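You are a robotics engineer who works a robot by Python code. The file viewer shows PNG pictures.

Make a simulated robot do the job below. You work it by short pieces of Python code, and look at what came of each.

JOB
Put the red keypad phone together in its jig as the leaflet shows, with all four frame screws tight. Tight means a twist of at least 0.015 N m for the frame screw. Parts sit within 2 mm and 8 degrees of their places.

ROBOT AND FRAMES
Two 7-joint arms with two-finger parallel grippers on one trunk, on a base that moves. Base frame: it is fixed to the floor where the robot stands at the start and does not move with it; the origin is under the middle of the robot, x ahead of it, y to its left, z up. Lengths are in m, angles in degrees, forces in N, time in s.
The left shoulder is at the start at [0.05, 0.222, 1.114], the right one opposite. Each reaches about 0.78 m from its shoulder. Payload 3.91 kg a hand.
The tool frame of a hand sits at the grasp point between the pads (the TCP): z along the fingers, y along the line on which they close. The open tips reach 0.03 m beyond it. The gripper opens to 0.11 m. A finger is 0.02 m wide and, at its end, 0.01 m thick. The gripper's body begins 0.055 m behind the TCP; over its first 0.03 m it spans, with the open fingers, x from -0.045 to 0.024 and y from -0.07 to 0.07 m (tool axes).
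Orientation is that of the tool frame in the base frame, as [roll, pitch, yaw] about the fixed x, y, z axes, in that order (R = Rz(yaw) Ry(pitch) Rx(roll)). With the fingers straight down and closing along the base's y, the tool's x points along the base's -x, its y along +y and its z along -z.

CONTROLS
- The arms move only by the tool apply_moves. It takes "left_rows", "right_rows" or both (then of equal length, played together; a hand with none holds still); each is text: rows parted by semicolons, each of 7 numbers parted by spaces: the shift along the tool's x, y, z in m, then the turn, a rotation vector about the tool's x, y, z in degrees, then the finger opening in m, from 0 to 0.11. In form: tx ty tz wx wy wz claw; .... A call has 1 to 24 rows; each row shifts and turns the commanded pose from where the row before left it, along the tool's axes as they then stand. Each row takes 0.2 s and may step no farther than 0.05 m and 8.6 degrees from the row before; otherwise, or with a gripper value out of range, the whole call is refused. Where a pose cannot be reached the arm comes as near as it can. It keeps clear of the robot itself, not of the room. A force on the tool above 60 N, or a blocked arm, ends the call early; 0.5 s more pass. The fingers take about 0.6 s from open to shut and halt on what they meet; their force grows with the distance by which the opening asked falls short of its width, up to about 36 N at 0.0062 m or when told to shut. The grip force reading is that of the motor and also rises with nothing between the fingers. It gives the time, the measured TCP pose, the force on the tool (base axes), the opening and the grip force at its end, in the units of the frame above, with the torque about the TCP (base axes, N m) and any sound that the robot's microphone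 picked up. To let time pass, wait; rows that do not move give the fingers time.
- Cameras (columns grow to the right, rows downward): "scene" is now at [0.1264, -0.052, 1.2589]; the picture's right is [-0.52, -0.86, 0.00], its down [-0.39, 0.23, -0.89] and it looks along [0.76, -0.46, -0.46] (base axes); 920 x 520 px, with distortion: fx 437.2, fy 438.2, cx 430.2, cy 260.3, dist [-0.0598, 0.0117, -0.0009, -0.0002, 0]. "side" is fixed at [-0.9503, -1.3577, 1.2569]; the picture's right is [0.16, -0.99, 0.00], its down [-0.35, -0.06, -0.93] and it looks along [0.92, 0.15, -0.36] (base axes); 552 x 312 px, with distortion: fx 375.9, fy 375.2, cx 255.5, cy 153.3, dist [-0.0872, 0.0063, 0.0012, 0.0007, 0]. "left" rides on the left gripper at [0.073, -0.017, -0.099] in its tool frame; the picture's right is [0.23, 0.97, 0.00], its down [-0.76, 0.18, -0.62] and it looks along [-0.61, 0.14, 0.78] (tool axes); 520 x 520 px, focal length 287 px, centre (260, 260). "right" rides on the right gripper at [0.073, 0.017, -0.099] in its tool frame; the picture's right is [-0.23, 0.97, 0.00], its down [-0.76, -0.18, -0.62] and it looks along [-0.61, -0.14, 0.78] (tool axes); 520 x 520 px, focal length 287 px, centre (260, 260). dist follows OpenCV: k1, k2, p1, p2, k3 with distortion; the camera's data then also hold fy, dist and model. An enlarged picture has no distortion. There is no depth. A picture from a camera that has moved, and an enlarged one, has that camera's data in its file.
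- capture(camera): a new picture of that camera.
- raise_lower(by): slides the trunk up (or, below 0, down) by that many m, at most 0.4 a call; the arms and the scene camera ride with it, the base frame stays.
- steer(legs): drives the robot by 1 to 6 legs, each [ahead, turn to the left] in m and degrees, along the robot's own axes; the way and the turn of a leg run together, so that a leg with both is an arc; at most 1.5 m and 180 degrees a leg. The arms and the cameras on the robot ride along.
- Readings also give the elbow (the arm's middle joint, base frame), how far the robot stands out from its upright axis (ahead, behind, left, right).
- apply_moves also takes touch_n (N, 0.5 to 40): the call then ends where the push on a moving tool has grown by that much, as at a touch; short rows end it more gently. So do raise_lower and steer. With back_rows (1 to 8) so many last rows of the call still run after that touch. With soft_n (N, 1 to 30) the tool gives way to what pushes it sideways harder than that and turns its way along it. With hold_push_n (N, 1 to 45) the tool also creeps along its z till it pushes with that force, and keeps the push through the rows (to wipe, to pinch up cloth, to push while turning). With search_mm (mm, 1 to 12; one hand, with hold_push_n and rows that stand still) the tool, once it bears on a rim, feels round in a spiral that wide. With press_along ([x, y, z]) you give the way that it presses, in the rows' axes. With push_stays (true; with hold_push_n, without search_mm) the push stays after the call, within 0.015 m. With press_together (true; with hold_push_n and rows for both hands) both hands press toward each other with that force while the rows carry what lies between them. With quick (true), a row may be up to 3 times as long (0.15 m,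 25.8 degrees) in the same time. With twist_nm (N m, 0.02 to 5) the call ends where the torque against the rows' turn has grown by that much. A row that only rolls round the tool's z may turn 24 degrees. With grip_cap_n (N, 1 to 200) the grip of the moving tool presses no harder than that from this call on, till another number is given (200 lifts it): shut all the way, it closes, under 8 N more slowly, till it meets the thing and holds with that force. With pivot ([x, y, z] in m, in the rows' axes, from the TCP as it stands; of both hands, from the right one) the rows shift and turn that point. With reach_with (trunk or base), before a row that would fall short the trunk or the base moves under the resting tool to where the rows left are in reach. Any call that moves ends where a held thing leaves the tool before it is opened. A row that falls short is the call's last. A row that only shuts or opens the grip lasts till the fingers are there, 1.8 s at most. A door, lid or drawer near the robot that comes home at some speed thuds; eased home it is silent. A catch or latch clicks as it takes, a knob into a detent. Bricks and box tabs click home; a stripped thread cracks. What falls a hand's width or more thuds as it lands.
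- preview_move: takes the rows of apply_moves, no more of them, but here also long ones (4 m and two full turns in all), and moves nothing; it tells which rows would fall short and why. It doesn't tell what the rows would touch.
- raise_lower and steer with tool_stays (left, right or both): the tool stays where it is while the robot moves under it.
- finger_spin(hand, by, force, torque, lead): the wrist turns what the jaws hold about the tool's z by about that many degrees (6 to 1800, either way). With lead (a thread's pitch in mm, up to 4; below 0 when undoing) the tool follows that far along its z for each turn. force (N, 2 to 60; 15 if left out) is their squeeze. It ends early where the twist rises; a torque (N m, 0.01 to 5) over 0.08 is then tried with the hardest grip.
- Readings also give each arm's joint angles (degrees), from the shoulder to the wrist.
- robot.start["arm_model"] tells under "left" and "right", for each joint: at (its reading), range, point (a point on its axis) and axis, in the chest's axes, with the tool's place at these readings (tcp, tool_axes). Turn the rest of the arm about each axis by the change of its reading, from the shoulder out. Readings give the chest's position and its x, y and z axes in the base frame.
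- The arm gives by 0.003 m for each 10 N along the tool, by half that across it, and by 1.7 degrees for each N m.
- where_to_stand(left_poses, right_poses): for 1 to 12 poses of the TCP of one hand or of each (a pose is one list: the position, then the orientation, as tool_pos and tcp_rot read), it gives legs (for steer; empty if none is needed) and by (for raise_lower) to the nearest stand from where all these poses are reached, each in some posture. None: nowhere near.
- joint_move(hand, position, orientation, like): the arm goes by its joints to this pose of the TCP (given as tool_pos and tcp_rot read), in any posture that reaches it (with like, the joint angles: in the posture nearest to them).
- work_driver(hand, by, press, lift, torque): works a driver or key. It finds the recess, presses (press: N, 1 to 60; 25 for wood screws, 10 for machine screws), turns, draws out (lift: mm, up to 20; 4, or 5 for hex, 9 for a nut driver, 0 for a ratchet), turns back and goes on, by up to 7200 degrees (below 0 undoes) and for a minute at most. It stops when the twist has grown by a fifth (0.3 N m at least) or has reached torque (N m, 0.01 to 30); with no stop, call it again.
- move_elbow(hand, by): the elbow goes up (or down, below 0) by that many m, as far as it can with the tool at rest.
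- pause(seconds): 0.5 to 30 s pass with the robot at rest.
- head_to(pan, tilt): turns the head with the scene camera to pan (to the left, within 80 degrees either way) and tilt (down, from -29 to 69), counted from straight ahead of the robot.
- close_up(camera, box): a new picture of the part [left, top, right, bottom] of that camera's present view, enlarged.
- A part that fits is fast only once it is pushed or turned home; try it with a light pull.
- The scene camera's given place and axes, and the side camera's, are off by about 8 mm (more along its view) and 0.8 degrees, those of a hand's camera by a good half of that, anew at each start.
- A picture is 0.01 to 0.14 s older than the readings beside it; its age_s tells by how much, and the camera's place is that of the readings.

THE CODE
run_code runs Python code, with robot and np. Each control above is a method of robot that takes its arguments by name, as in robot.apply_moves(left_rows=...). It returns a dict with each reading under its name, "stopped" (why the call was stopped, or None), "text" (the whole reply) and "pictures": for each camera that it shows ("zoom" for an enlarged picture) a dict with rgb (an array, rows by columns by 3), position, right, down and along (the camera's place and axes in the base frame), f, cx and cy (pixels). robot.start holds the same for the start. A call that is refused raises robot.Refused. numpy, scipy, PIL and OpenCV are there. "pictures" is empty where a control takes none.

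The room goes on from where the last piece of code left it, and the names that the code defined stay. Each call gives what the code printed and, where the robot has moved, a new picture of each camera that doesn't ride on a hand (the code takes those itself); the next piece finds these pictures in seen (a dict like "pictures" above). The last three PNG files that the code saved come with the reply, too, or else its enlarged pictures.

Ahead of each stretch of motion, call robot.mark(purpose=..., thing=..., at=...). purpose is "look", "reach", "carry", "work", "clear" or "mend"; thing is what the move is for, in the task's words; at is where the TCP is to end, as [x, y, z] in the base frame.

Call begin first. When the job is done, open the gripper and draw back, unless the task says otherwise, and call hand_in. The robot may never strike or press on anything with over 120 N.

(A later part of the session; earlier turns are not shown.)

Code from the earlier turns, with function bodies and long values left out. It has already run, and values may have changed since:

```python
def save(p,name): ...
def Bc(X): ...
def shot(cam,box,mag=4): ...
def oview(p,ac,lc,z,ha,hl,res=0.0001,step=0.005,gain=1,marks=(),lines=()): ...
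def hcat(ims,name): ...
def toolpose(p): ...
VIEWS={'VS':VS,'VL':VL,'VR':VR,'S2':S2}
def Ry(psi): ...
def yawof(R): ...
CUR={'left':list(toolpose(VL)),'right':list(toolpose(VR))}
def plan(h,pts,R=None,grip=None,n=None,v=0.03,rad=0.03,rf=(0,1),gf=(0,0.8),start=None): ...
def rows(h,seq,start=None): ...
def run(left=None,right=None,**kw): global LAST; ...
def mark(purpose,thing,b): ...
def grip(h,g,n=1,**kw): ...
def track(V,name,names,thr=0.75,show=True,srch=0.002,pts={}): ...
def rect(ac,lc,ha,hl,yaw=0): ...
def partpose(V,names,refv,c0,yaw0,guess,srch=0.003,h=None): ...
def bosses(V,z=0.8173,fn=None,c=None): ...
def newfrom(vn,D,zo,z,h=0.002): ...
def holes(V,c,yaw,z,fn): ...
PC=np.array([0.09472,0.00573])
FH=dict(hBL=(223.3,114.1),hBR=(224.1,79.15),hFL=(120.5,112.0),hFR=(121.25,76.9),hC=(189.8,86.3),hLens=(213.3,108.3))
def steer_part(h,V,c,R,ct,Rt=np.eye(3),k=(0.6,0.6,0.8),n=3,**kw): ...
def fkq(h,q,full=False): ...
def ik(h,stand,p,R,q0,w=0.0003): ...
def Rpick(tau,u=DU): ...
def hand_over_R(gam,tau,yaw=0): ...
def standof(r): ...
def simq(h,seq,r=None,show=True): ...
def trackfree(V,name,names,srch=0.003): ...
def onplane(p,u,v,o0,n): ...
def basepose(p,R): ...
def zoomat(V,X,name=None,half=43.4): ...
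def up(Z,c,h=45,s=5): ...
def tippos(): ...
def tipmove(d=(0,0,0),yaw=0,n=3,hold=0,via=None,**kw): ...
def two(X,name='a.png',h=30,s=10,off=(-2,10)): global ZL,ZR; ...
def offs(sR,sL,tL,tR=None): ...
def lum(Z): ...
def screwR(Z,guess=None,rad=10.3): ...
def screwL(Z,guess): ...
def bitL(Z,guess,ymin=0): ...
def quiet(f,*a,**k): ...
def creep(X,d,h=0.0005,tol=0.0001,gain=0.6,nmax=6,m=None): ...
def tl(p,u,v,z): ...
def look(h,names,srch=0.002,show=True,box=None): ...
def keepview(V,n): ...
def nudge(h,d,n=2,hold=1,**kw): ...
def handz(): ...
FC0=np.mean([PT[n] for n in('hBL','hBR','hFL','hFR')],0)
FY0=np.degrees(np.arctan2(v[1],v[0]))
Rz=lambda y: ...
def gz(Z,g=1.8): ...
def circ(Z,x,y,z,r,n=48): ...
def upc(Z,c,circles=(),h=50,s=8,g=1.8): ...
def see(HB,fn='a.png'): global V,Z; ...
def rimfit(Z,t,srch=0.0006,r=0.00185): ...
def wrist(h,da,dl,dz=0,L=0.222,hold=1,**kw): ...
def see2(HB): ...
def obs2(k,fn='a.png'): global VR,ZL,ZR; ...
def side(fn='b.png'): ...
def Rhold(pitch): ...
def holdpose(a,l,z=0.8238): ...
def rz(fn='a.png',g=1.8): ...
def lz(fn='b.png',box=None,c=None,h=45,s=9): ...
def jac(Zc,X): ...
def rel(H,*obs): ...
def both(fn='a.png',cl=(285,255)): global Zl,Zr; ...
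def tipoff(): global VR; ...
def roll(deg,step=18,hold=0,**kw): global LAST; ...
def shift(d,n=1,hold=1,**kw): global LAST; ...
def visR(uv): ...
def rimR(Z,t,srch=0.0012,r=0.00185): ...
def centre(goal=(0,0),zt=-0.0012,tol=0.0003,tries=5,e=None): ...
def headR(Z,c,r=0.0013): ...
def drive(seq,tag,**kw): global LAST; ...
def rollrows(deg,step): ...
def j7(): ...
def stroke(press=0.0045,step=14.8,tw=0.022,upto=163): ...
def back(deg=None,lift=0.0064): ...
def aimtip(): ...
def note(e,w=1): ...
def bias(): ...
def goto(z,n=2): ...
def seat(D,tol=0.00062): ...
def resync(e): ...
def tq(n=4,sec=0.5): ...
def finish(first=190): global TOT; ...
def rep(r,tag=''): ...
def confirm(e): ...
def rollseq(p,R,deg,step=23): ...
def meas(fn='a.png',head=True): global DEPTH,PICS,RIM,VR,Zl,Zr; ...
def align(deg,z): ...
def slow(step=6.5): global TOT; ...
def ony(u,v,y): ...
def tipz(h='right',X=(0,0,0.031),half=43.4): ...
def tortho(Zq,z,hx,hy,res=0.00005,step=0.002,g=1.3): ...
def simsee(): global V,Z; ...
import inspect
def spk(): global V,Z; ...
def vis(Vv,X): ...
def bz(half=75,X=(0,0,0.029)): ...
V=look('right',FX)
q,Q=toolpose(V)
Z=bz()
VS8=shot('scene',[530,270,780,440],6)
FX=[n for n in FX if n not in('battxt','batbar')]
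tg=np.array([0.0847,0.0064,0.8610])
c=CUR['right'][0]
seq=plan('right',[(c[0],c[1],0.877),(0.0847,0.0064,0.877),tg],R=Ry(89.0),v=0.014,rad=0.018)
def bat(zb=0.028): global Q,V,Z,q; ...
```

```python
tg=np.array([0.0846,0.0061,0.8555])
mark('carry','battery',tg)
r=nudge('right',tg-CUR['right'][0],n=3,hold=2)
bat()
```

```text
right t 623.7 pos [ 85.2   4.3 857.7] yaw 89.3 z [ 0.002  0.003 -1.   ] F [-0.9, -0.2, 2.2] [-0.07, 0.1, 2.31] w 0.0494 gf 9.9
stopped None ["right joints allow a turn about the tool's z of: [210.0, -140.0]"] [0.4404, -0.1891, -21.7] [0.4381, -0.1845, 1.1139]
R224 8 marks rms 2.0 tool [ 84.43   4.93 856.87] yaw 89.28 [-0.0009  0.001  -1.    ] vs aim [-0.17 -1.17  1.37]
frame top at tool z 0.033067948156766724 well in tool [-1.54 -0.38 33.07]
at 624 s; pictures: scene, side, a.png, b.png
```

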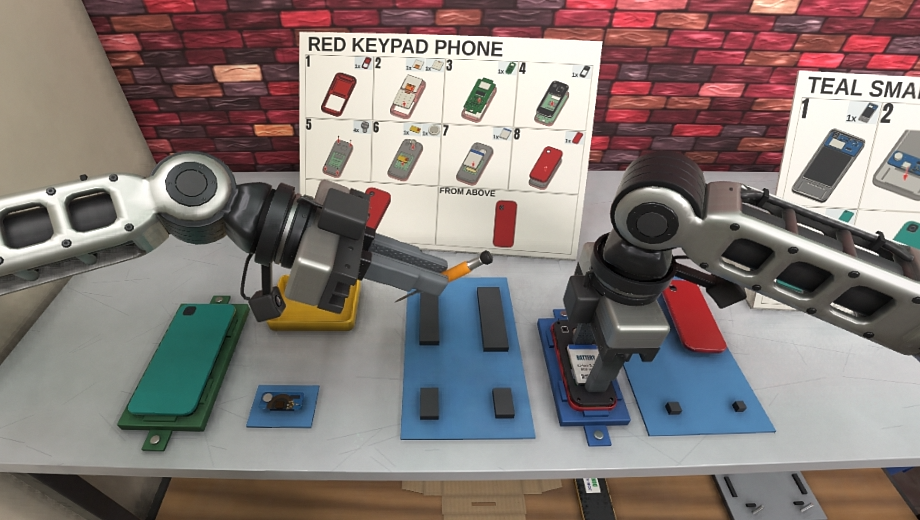

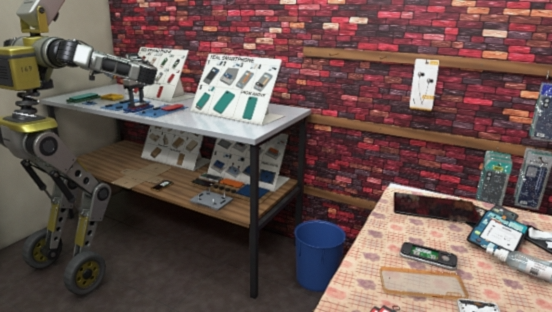

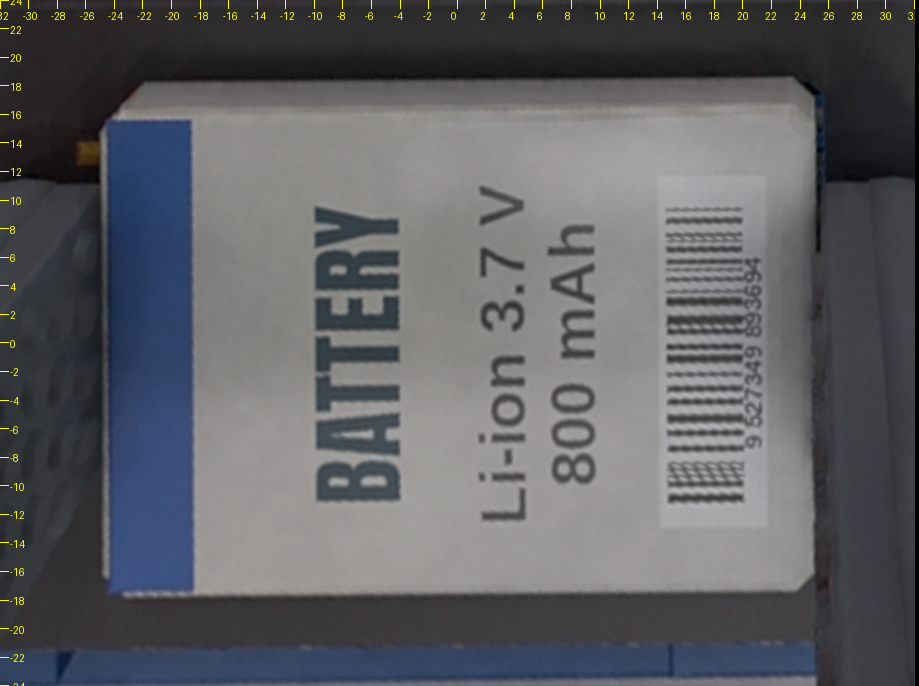

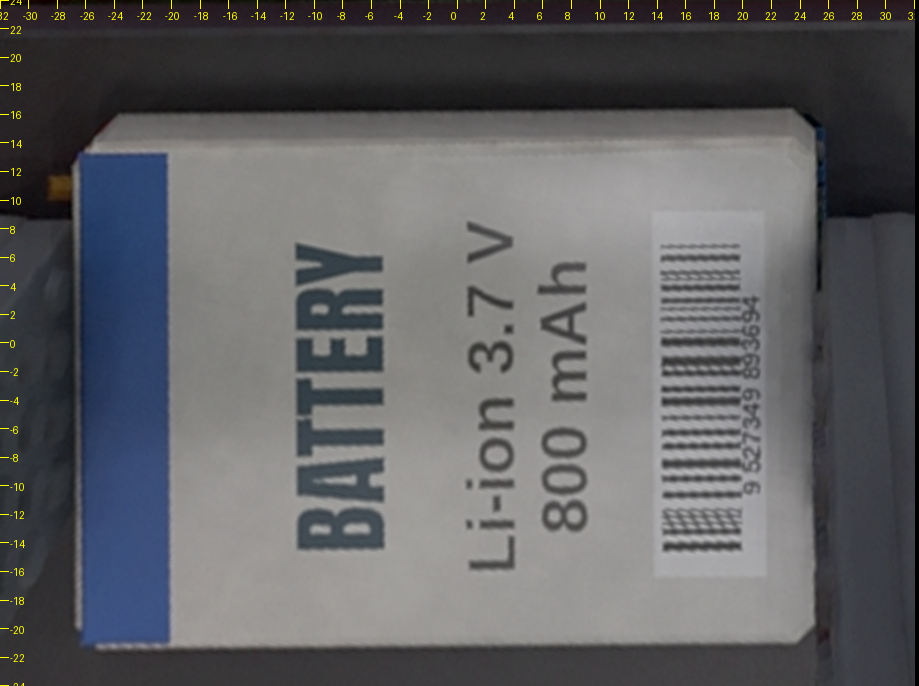

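```python
tg=np.array([0.0846,0.0071,0.8555])
mark('carry','battery',tg)
r=nudge('right',tg-CUR['right'][0],n=2,hold=2)
bat()
```

```text
right t 624.6 pos [ 85.3   4.9 857.7] yaw 89.3 z [ 0.002  0.002 -1.   ] F [0.0, 0.3, 2.2] [-0.7, -0.34, 2.89] w 0.0494 gf 9.9
stopped None ["right joints allow a turn about the tool's z of: [200.0, -140.0]"] [0.4404, -0.1891, -21.7] [0.438, -0.1845, 1.1139]
R225 8 marks rms 2.1 tool [ 84.54   5.37 856.83] yaw 89.26 [-0.001   0.0007 -1.    ] vs aim [-0.06 -1.73  1.33]
frame top at tool z 0.033030130020928694 well in tool [-1.11 -0.28 33.03]
at 625 s; pictures: scene, side, a.png, b.png
```

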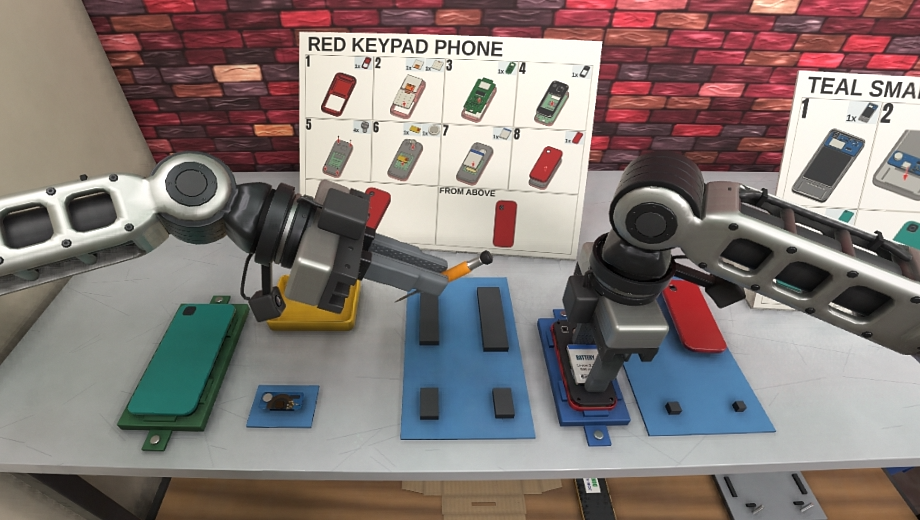

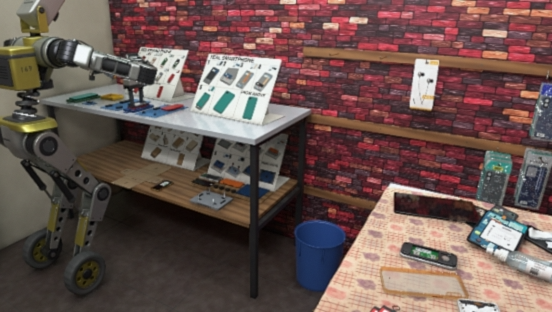

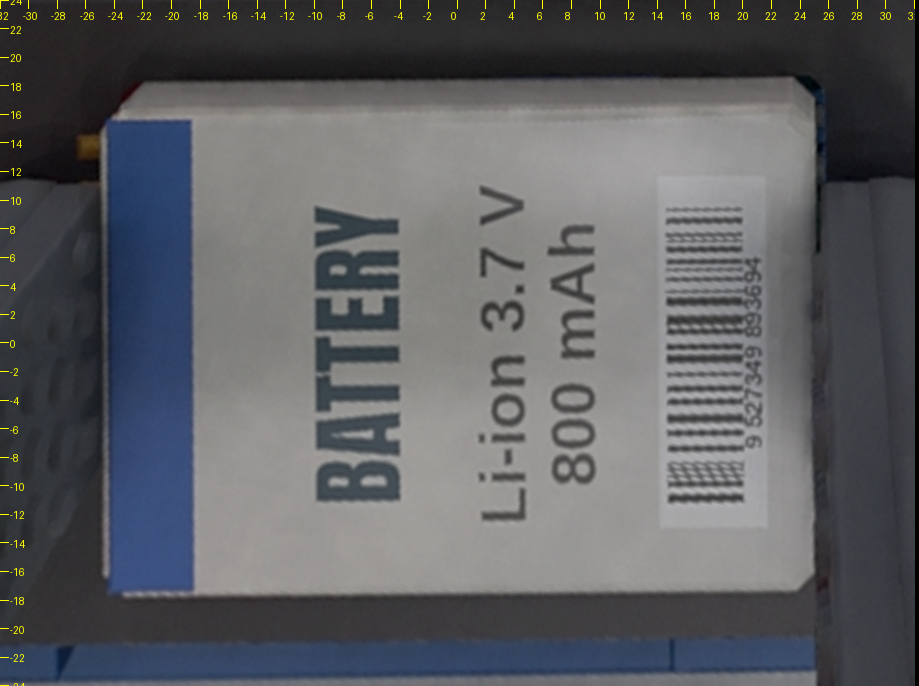

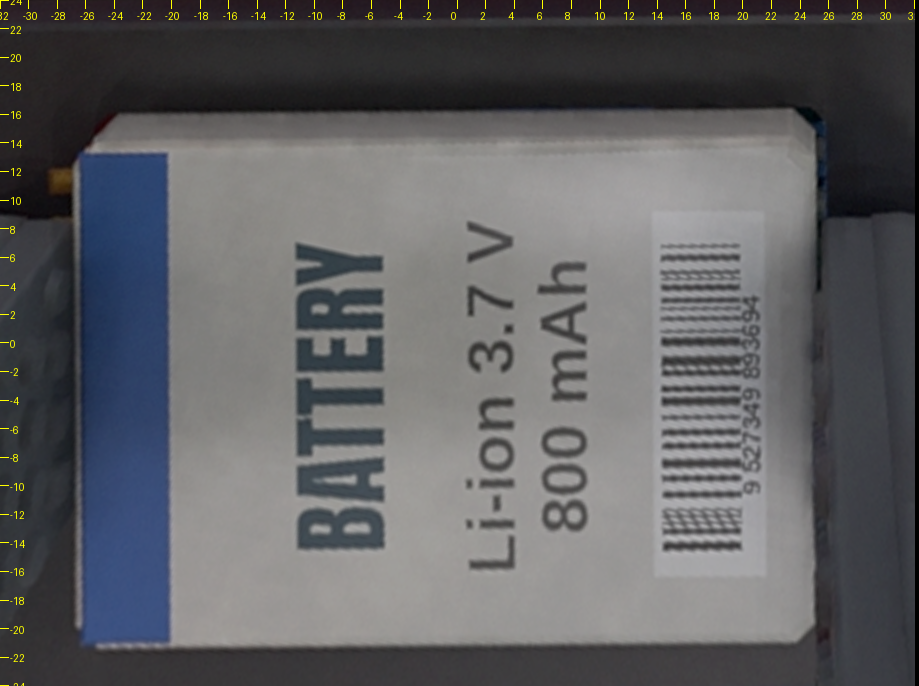

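```python
tg=np.array([0.0844,0.0078,0.8555])
mark('carry','battery',tg)
r=nudge('right',tg-CUR['right'][0],n=2,hold=2)
bat()
```

```text
right t 625.5 pos [ 84.3   7.1 856.3] yaw 89.4 z [ 0.004  0.002 -1.   ] F [0.0, -1.4, -0.7] [0.24, -1.9, -0.21] w 0.0494 gf 9.9
stopped None ["right joints allow a turn about the tool's z of: [200.0, -140.0]"] [0.4404, -0.1891, -21.7] [0.4382, -0.1848, 1.1138]
R226 8 marks rms 2.1 tool [ 83.71   6.55 855.63] yaw 89.32 [ 0.0004  0.0017 -1.    ] vs aim [-0.69 -1.25  0.13]
frame top at tool z 0.03183361091745296 well in tool [ 0.09 -1.08 31.83]
at 626 s; pictures: scene, side, a.png, b.png
```

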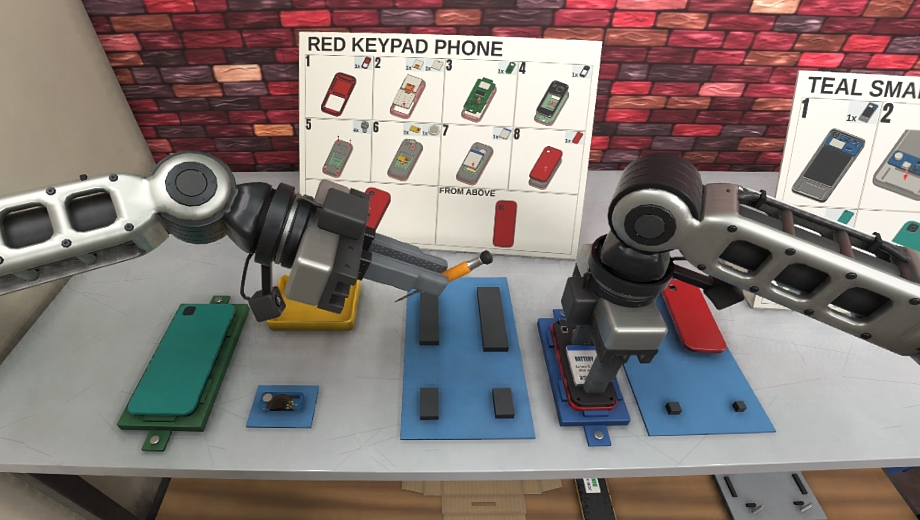

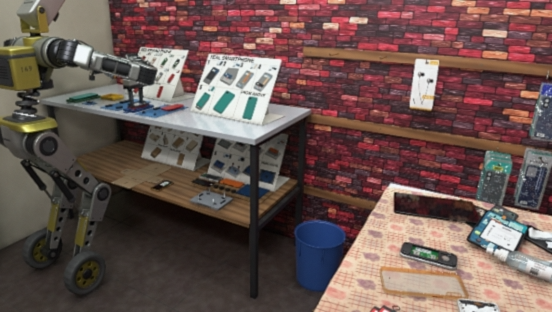

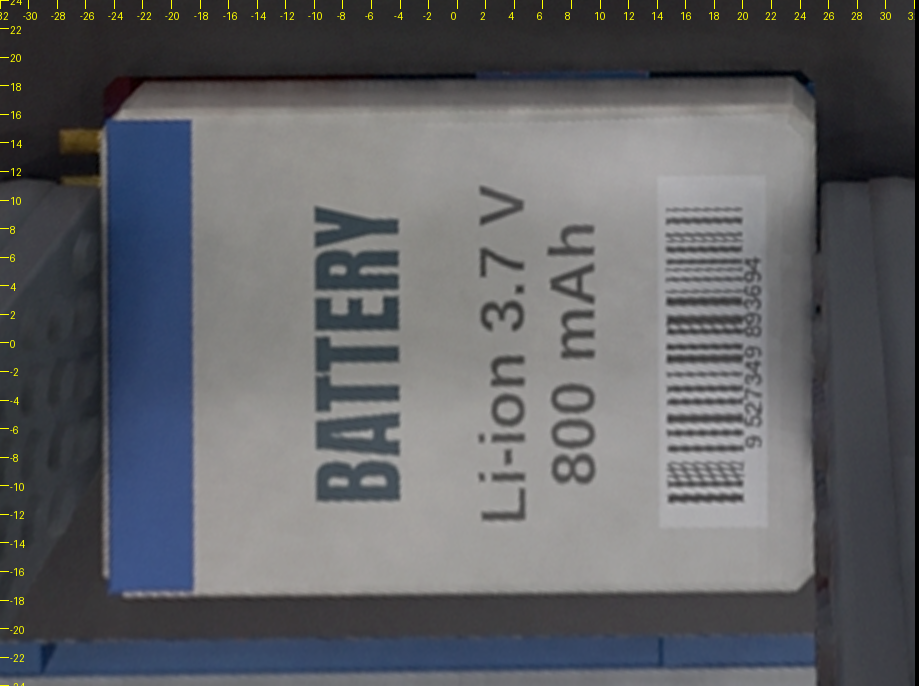

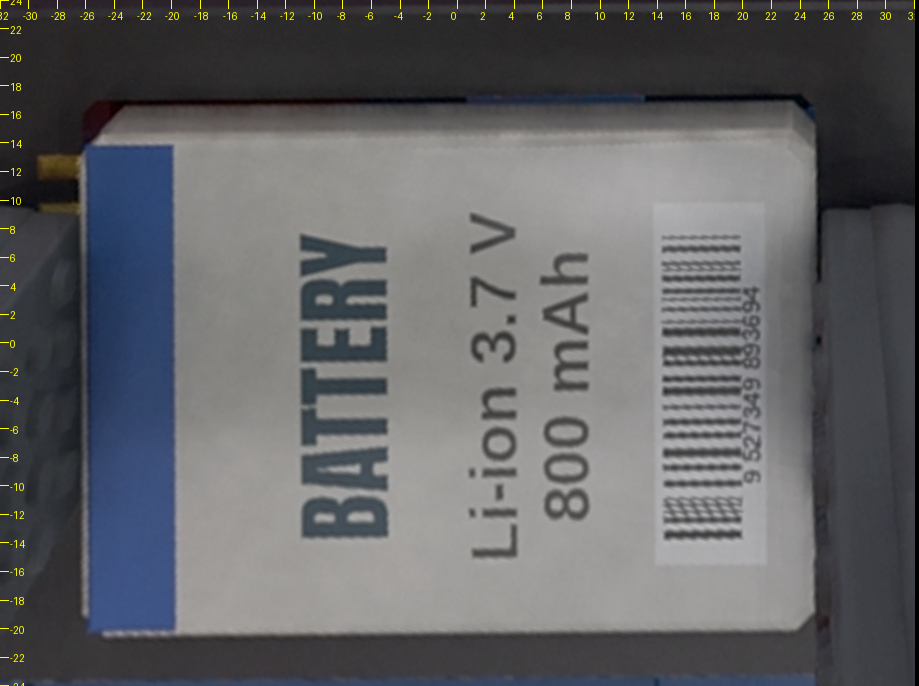

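```python
mark('clear','battery',CUR['right'][0])
r=grip('right',0.062,n=1)
bat(0.031)
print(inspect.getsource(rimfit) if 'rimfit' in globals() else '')
```

```text
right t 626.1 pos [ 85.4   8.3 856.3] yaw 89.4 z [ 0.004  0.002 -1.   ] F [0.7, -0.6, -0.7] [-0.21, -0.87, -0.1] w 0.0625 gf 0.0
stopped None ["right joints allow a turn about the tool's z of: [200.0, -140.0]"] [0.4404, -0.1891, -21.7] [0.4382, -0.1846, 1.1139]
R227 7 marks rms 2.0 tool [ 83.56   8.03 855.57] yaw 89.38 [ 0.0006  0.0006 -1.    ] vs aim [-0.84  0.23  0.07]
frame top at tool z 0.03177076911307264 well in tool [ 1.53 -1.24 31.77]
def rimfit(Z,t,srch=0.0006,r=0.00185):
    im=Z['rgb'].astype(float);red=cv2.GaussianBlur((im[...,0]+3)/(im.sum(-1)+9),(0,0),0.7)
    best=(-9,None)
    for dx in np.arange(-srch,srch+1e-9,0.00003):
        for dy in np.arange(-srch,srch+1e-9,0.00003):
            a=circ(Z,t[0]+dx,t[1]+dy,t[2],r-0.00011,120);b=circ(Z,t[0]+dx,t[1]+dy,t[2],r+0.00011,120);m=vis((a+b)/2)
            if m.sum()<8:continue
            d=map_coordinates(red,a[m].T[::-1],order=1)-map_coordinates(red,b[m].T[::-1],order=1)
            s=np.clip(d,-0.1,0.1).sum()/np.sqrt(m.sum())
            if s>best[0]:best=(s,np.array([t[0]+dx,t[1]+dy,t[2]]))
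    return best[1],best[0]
at 626 s; pictures: scene, side, a.png, b.png
```

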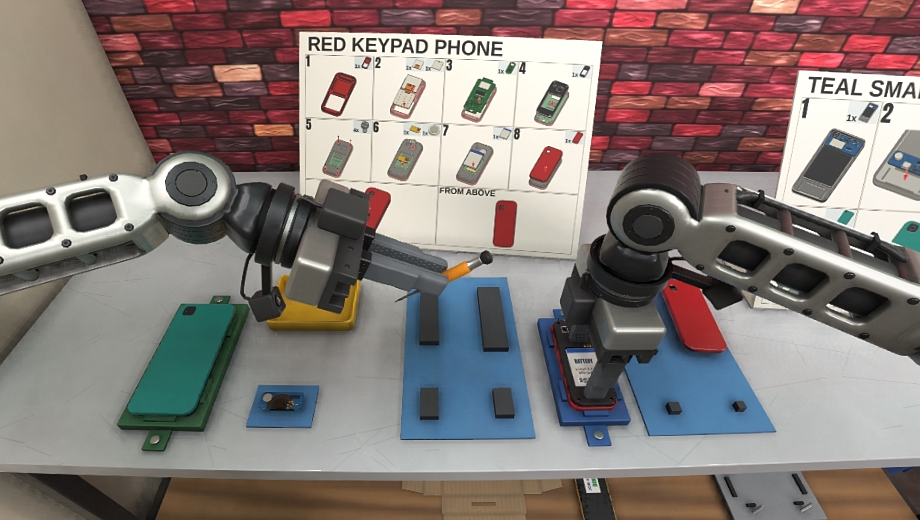

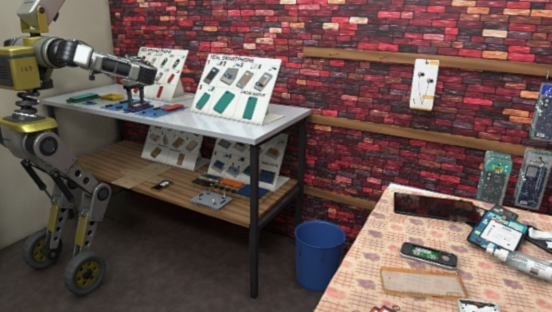

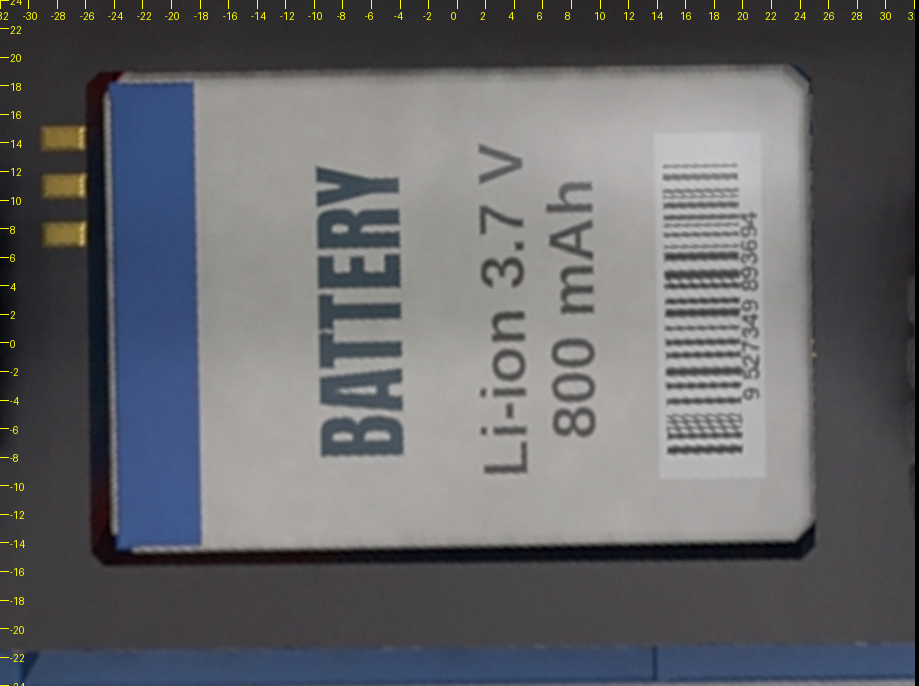

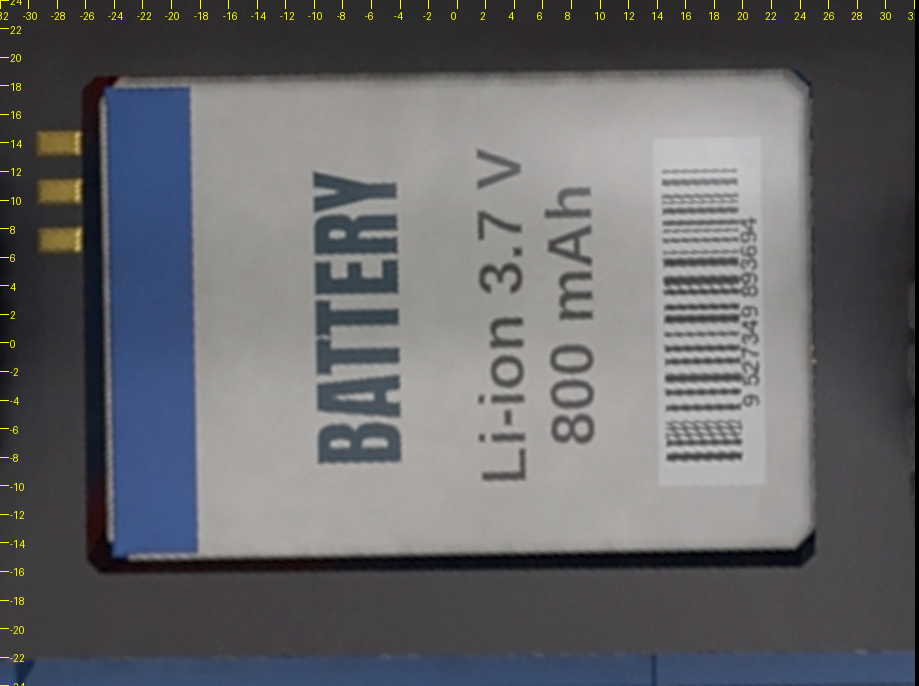

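```python
VS9=shot('scene',[610,262,760,375],6);VS9['e']=VIEWS['VS7']['e'].copy()
cv_=lambda Vv,z=0.818:oview(Vv,0.168,-0.160,z,0.072,0.04,res=0.00018,step=0.01,gain=1.3,lines=[rect(0.168,-0.160,0.0595,0.026,-5)])
hcat([cv_(VS9),cv_(VIEWS['R4']),cv_(VIEWS['L34']),cv_(VIEWS['L33'])],'a.png')
for n in('R4','L34','L33','R1'):print(n,Bc(VIEWS[n]['position']).round(3))
z1=robot.close_up(camera='scene',box=[645,275,745,360])['pictures']['zoom'];save(gz(z1,1.3),'b.png')
```

```text
R4 [ 0.147 -0.045  1.024]
L34 [ 0.2   -0.037  0.946]
L33 [0.094 0.331 0.91 ]
R1 [ 0.015 -0.103  1.081]
at 626 s; pictures: a.png, b.png
```

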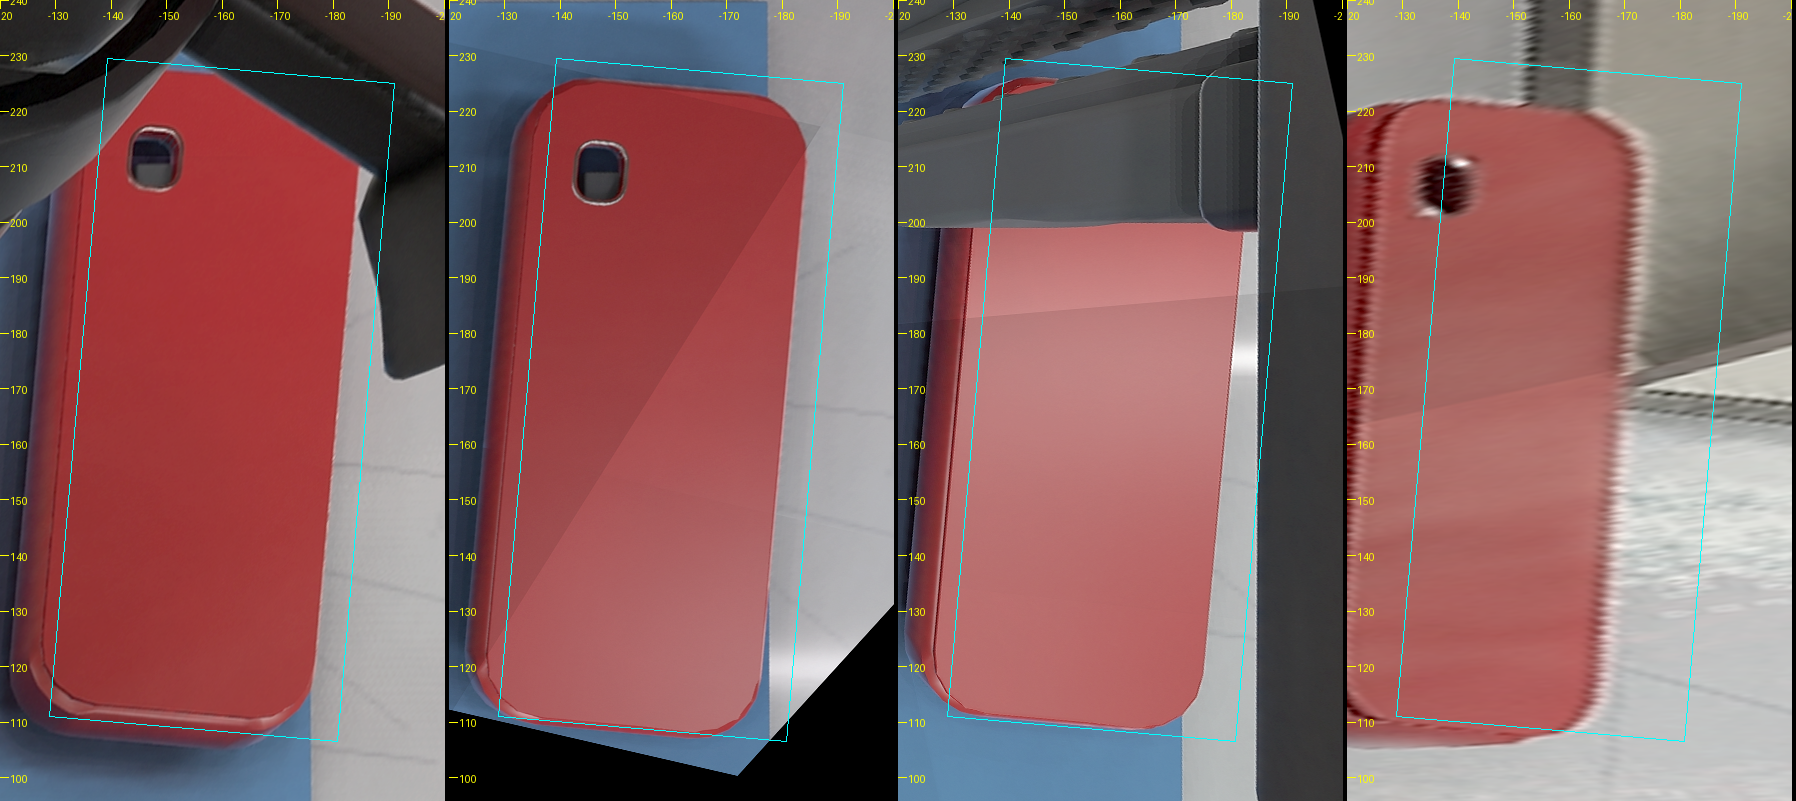

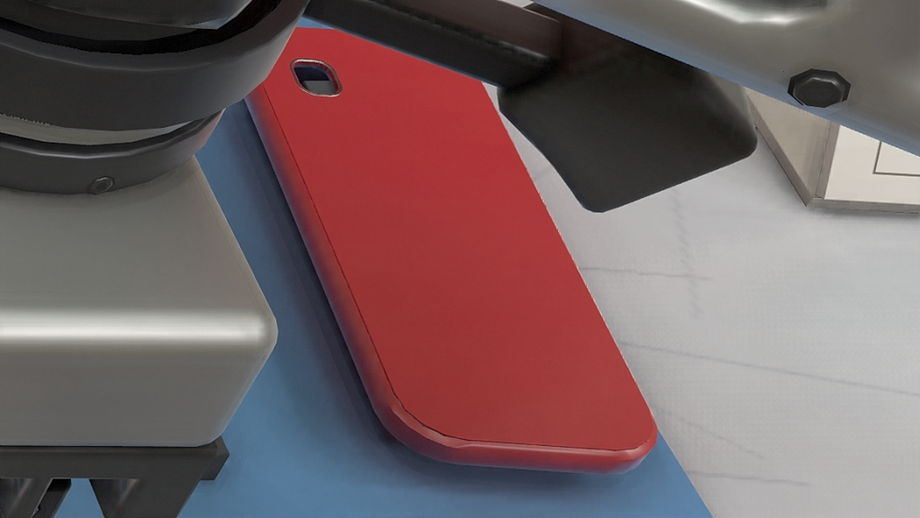

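```python
names=['VS','VL','VR','VS2','VS3','VS5','VS7','L30','L32','R4']
ims=[oview(VIEWS[n],0.210,-0.148,0.816,0.018,0.016,res=0.0001,step=0.005,gain=1.3,marks=[(0.210,-0.148)]) for n in names]
hcat(ims[:5],'a.png');hcat(ims[5:],'b.png')
for n in names:print(n,Bc(VIEWS[n]['position']).round(3))
```

```text
VS [-0.223  0.041  1.234]
VL [-0.093 -0.037  1.159]
VR [-0.168 -0.329  1.193]
VS2 [-0.22   0.098  1.232]
VS3 [-0.196  0.172  1.23 ]
VS5 [-0.196  0.172  1.234]
VS7 [-0.236  0.079  1.239]
L30 [0.071 0.209 0.937]
L32 [0.073 0.209 0.935]
R4 [ 0.147 -0.045  1.024]
at 626 s; pictures: a.png, b.png
```

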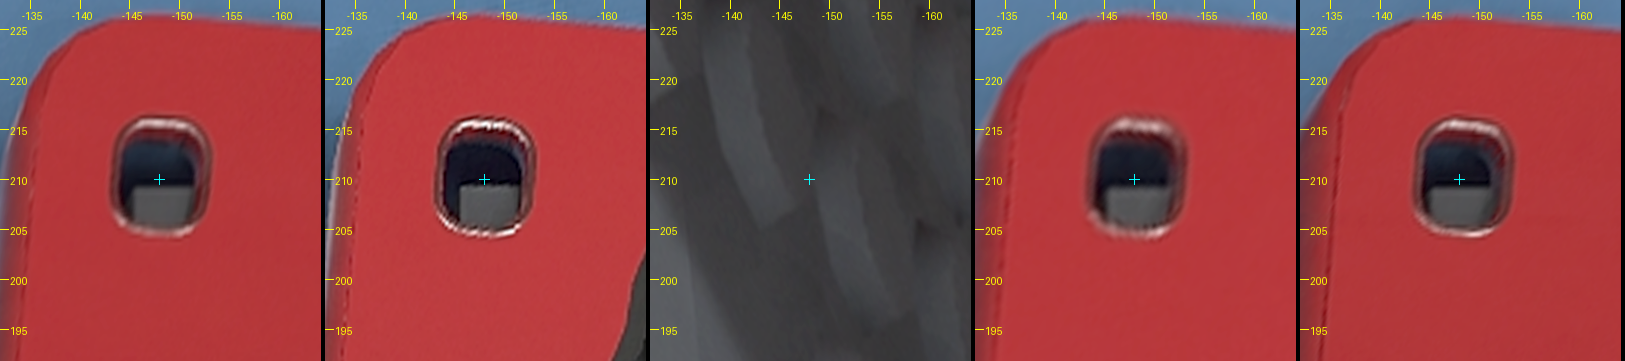

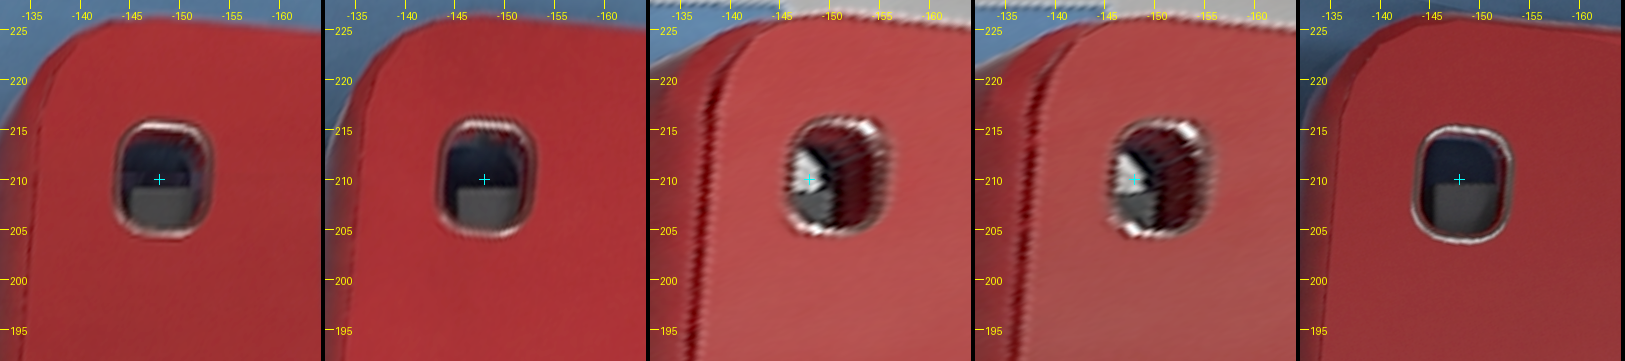

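```python
def rrect(ac,lc,ha,hl,yaw,rad):
    P=[]
    for sa,sl,t0 in((1,1,0),(-1,1,90),(-1,-1,180),(1,-1,270)):
        for t in np.radians(np.linspace(t0,t0+90,8)):P.append([sa*(ha-rad)+rad*np.cos(t),sl*(hl-rad)+rad*np.sin(t)])
    P.append(P[0]);c_,s_=np.cos(np.radians(yaw)),np.sin(np.radians(yaw))
    return [(ac+c_*x-s_*y,lc+s_*x+c_*y) for x,y in P]
CVc=np.array([0.1667,-0.1558,0.817]);CVy=-5.0
cv_=lambda Vv,z=0.817:oview(Vv,0.167,-0.156,z,0.066,0.034,res=0.00015,step=0.01,gain=1.3,lines=[rrect(*CVc[:2],0.0585,0.025,CVy,0.011)])
hcat([cv_(VIEWS['R4']),cv_(VIEWS['VS7']),cv_(VIEWS['VL']),cv_(VIEWS['L34'])],'a.png')
print(PC, FC0, FY0, FH if isinstance(FH,(list,tuple)) else list(FH))
```

```text
[0.0947 0.0057] [0.1722 0.0956 0.8157] 1.1869016198417512 ['hBL', 'hBR', 'hFL', 'hFR', 'hC', 'hLens']
at 626 s; pictures: a.png
```

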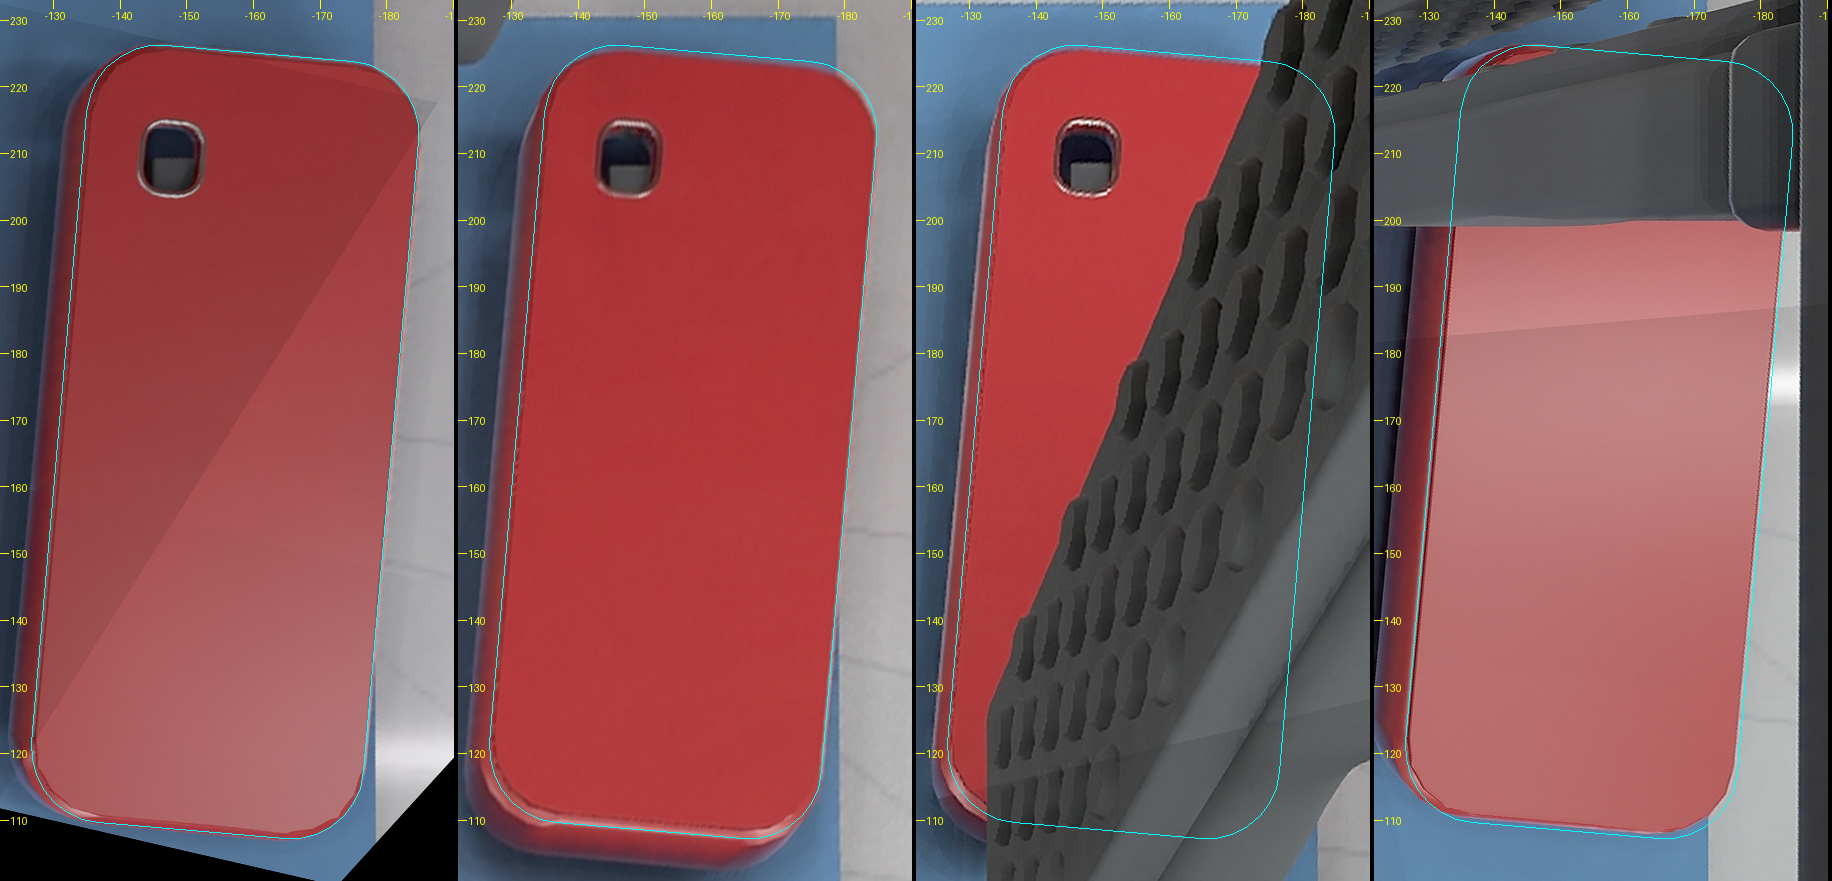

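```python
CVc=np.array([0.1667,-0.1560,0.817])
tg=np.array([0.1667,-0.1560,0.8432])
c=CUR['right'][0]
seq=plan('right',[(c[0],c[1]-0.002,0.888),(0.1667,-0.156,0.888),tg],R=Ry(-5.2),grip=0.066,n=17,rad=0.025,rf=(0.1,0.82),gf=(0.2,0.5))
print(np.array([np.r_[s[0],yawof(s[1])] for s in seq]).round(3))
print(simq('right',seq))
print(robot.preview_move(right_rows=rows('right',seq))['text'])
```

```text
9.   ]
 [ 0.084  0.006  0.874 89.   ]
 [ 0.087  0.     0.884 85.147]
 [ 0.094 -0.012  0.888 77.53 ]
 [ 0.101 -0.026  0.888 69.195]
 [ 0.108 -0.041  0.888 60.301]
 [ 0.116 -0.056  0.888 51.007]
 [ 0.124 -0.072  0.888 41.473]
 [ 0.132 -0.088  0.888 31.86 ]
 [ 0.14  -0.103  0.888 22.326]
 [ 0.148 -0.119  0.888 13.033]
 [ 0.155 -0.134  0.888  4.138]
 [ 0.162 -0.147  0.885 -4.197]
 [ 0.166 -0.155  0.875 -5.2  ]
 [ 0.167 -0.156  0.862 -5.2  ]
 [ 0.167 -0.156  0.852 -5.2  ]
 [ 0.167 -0.156  0.843 -5.2  ]]
0.0 [ 64.  42. -70. 109.  73. -98. -27.] elbow [-0.068 -0.236  1.019] wrist [0.084 0.007 1.054]
0.0 [  66.   43.  -68.  109.   75. -100.  -24.] elbow [-0.067 -0.239  1.027] wrist [0.087 0.    1.074]
0.0 [  66.   46.  -66.  107.   75. -101.  -14.] elbow [-0.076 -0.25   1.03 ] wrist [ 0.101 -0.026  1.078]
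0.0 [  65.   48.  -64.  103.   75. -100.   -2.] elbow [-0.084 -0.259  1.032] wrist [ 0.116 -0.056  1.078]
0.0 [  64.   50.  -62.   98.   75. -100.   11.] elbow [-0.091 -0.266  1.034] wrist [ 0.132 -0.088  1.078]
0.0 [  64.   51.  -60.   92.   74. -100.   23.] elbow [-0.095 -0.269  1.036] wrist [ 0.148 -0.119  1.078]
0.0 [ 64.  51. -59.  87.  73. -99.  34.] elbow [-0.096 -0.27   1.036] wrist [ 0.162 -0.147  1.075]
0.0 [ 62.  51. -60.  84.  72. -96.  32.] elbow [-0.098 -0.269  1.029] wrist [ 0.167 -0.156  1.052]
0.0 [ 60.  51. -60.  83.  71. -93.  32.] elbow [-0.099 -0.268  1.023] wrist [ 0.167 -0.156  1.033]
0.0 [ 60.  51. -60.  83.  71. -93.  32.] elbow [-0.099 -0.268  1.023] wrist [ 0.167 -0.156  1.033]
[(array([ 64.1492,  42.3534, -69.5478, 108.978 ,  72.8484, -98.157 ,
       -27.2283]), np.float64(1.1280017954777035e-07), array([[-0.279 ,  0.0162,  1.1139],
       [-0.2793, -0.0482,  1.1139],
       [-0.2201, -0.1086,  1.0851],
       [-0.0676, -0.2356,  1.0187],
       [-0.0073, -0.1635,  1.026 ],
       [ 0.0844,  0.0073,  1.0538],
       [ 0.0845,  0.0073,  0.9988]])), (array([ 65.1748,  42.4836, -68.8385, 109.3794,  74.0547, -99.3441,
       -27.0062]), np.float64(1.351358440150669e-07), array([[-0.279 ,  0.0162,  1.1139],
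       [-0.2793, -0.0482,  1.1139],
       [-0.2197, -0.1087,  1.0863],
       [-0.0663, -0.2362,  1.023 ],
       [-0.0062, -0.1642,  1.0325],
       [ 0.0845,  0.0064,  1.0644],
       [ 0.0845,  0.0064,  1.0094]])), (array([  65.9416,   43.1944,  -67.7299,  109.1657,   75.1634, -100.4007,
        -24.1493]), np.float64(2.4914589404347525e-07), array([[-0.279 ,  0.0162,  1.1139],
       [-0.2793, -0.0482,  1.1139],
       [-0.22  , -0.1095,  1.0874],
       [-0.0672, -0.2392,  1.0272],
       [-0.0059, -0.1685,  1.0388],
       [ 0.0875,  0.    ,  1.0742],
       [ 0.0875, -0.    ,  1.0192]])), (array([  65.9307,   44.4546,  -66.6248,  108.0905,   75.5252, -100.6913,
        -18.9654]), np.float64(3.9239697851858347e-07), array([[-0.279 ,  0.0162,  1.1139],
       [-0.2793, -0.0482,  1.1139],
       [-0.2213, -0.1109,  1.0879],
       [-0.071 , -0.2443,  1.0292],
       [-0.0068, -0.1763,  1.0414],
       [ 0.0935, -0.0121,  1.0778],
       [ 0.0936, -0.0121,  1.0228]])), (array([  65.5791,   45.7776,  -65.6749,  106.5886,   75.4904, -100.5463,
        -13.5473]), np.float64(3.998244701795454e-07), array([[-0.279 ,  0.0162,  1.1139],
       [-0.2793, -0.0482,  1.1139],
       [-0.2228, -0.1124,  1.0882],
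       [-0.0757, -0.2495,  1.0301],
       [-0.0081, -0.1849,  1.0421],
       [ 0.1005, -0.0259,  1.078 ],
       [ 0.1006, -0.0259,  1.023 ]])), (array([  65.2243,   47.0389,  -64.7107,  104.8089,   75.4089, -100.3642,
         -7.7853]), np.float64(4.193438064604864e-07), array([[-0.279 ,  0.0162,  1.1139],
       [-0.2793, -0.0482,  1.1139],
       [-0.2242, -0.1137,  1.0884],
       [-0.0803, -0.2544,  1.0311],
       [-0.0092, -0.1935,  1.0427],
       [ 0.108 , -0.0406,  1.078 ],
       [ 0.108 , -0.0407,  1.023 ]])), (array([  64.905 ,   48.1876,  -63.7461,  102.7621,   75.2936, -100.1756,
         -1.7764]), np.float64(4.368134958390203e-07), array([[-0.279 ,  0.0162,  1.1139],
       [-0.2793, -0.0482,  1.1139],
       [-0.2256, -0.115 ,  1.0887],
       [-0.0845, -0.2588,  1.032 ],
       [-0.01  , -0.202 ,  1.0433],
       [ 0.1158, -0.056 ,  1.078 ],
       [ 0.1159, -0.056 ,  1.023 ]])), (array([ 64.6369,  49.1827, -62.801 , 100.4632,  75.1346, -99.9897,
         4.3747]), np.float64(4.4389153200631313e-07), array([[-0.279 ,  0.0162,  1.1139],
       [-0.2793, -0.0482,  1.1139],
       [-0.2268, -0.116 ,  1.0889],
       [-0.0882, -0.2625,  1.033 ],
       [-0.0105, -0.2102,  1.044 ],
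       [ 0.1239, -0.0718,  1.078 ],
       [ 0.1239, -0.0718,  1.023 ]])), (array([ 64.4346,  49.9957, -61.8932,  97.9385,  74.9236, -99.8143,
        10.5621]), np.float64(4.440545264358418e-07), array([[-0.279 ,  0.0162,  1.1139],
       [-0.2793, -0.0482,  1.1139],
       [-0.2277, -0.1168,  1.0891],
       [-0.0912, -0.2655,  1.034 ],
       [-0.0105, -0.2179,  1.0446],
       [ 0.1319, -0.0877,  1.078 ],
       [ 0.1319, -0.0877,  1.023 ]])), (array([ 64.309 ,  50.6105, -61.0369,  95.2258,  74.6547, -99.6543,
        16.6792]), np.float64(4.3769583436122925e-07), array([[-0.279 ,  0.0162,  1.1139],
       [-0.2793, -0.0482,  1.1139],
       [-0.2284, -0.1174,  1.0893],
       [-0.0935, -0.2678,  1.0348],
       [-0.0101, -0.225 ,  1.0451],
       [ 0.14  , -0.1035,  1.078 ],
       [ 0.14  , -0.1035,  1.023 ]])), (array([ 64.2672,  51.0242, -60.2435,  92.3743,  74.326 , -99.5122,
        22.6187]), np.float64(4.2516661299448395e-07), array([[-0.279 ,  0.0162,  1.1139],
       [-0.2793, -0.0482,  1.1139],
       [-0.2289, -0.1178,  1.0895],
       [-0.095 , -0.2693,  1.0357],
       [-0.0092, -0.2314,  1.0456],
       [ 0.1478, -0.1189,  1.078 ],
       [ 0.1478, -0.1189,  1.023 ]])), (array([ 64.3091,  51.2459, -59.5199,  89.4454,  73.9401, -99.3879,
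        28.274 ]), np.float64(4.0549350392355365e-07), array([[-0.279 ,  0.0162,  1.1139],
       [-0.2793, -0.0482,  1.1139],
       [-0.2291, -0.118 ,  1.0897],
       [-0.0957, -0.2702,  1.0364],
       [-0.0079, -0.2371,  1.046 ],
       [ 0.1552, -0.1336,  1.078 ],
       [ 0.1553, -0.1336,  1.023 ]])), (array([ 64.1191,  51.275 , -58.9823,  86.5204,  73.3561, -98.9106,
        33.5727]), np.float64(3.8111563218237085e-07), array([[-0.279 ,  0.0162,  1.1139],
       [-0.2793, -0.0482,  1.1139],
       [-0.2293, -0.118 ,  1.0895],
       [-0.096 , -0.2703,  1.036 ],
       [-0.0065, -0.2419,  1.0446],
       [ 0.1621, -0.147 ,  1.075 ],
       [ 0.1621, -0.147 ,  1.02  ]])), (array([ 63.3506,  51.1978, -59.2617,  84.4449,  72.7031, -97.3801,
        32.6646]), np.float64(2.2435947752387798e-07), array([[-0.279 ,  0.0162,  1.1139],
       [-0.2793, -0.0482,  1.1139],
       [-0.2295, -0.118 ,  1.0888],
       [-0.0968, -0.27  ,  1.0333],
       [-0.0063, -0.2444,  1.0393],
       [ 0.1661, -0.1549,  1.0645],
       [ 0.1661, -0.1549,  1.0095]])), (array([ 62.207 ,  51.0214, -59.6934,  83.7048,  72.0788, -95.7693,
        32.1731]), np.float64(1.362846914212819e-07), array([[-0.279 ,  0.0162,  1.1139],
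       [-0.2793, -0.0482,  1.1139],
       [-0.2298, -0.1178,  1.0877],
       [-0.0979, -0.2693,  1.0292],
       [-0.007 , -0.2444,  1.0324],
       [ 0.1667, -0.156 ,  1.0521],
       [ 0.1667, -0.1561,  0.9971]])), (array([ 61.212 ,  50.8204, -60.0673,  83.2175,  71.5505, -94.4217,
        31.9536]), np.float64(1.0889697795750875e-07), array([[-0.279 ,  0.0162,  1.1139],
       [-0.2793, -0.0482,  1.1139],
       [-0.2301, -0.1176,  1.0867],
       [-0.0987, -0.2686,  1.0256],
       [-0.0077, -0.2439,  1.0264],
       [ 0.1667, -0.156 ,  1.0416],
       [ 0.1667, -0.1561,  0.9866]])), (array([ 60.4434,  50.6293, -60.3627,  82.7773,  71.1329, -93.3596,
        31.7672]), np.float64(8.578193593726673e-08), array([[-0.279 ,  0.0162,  1.1139],
       [-0.2793, -0.0482,  1.1139],
       [-0.2302, -0.1174,  1.086 ],
       [-0.0993, -0.2679,  1.0227],
       [-0.0082, -0.2435,  1.0217],
       [ 0.1667, -0.156 ,  1.0332],
       [ 0.1667, -0.1561,  0.9782]]))]
every row is in reach
at 626 s; pictures: scene, side
```

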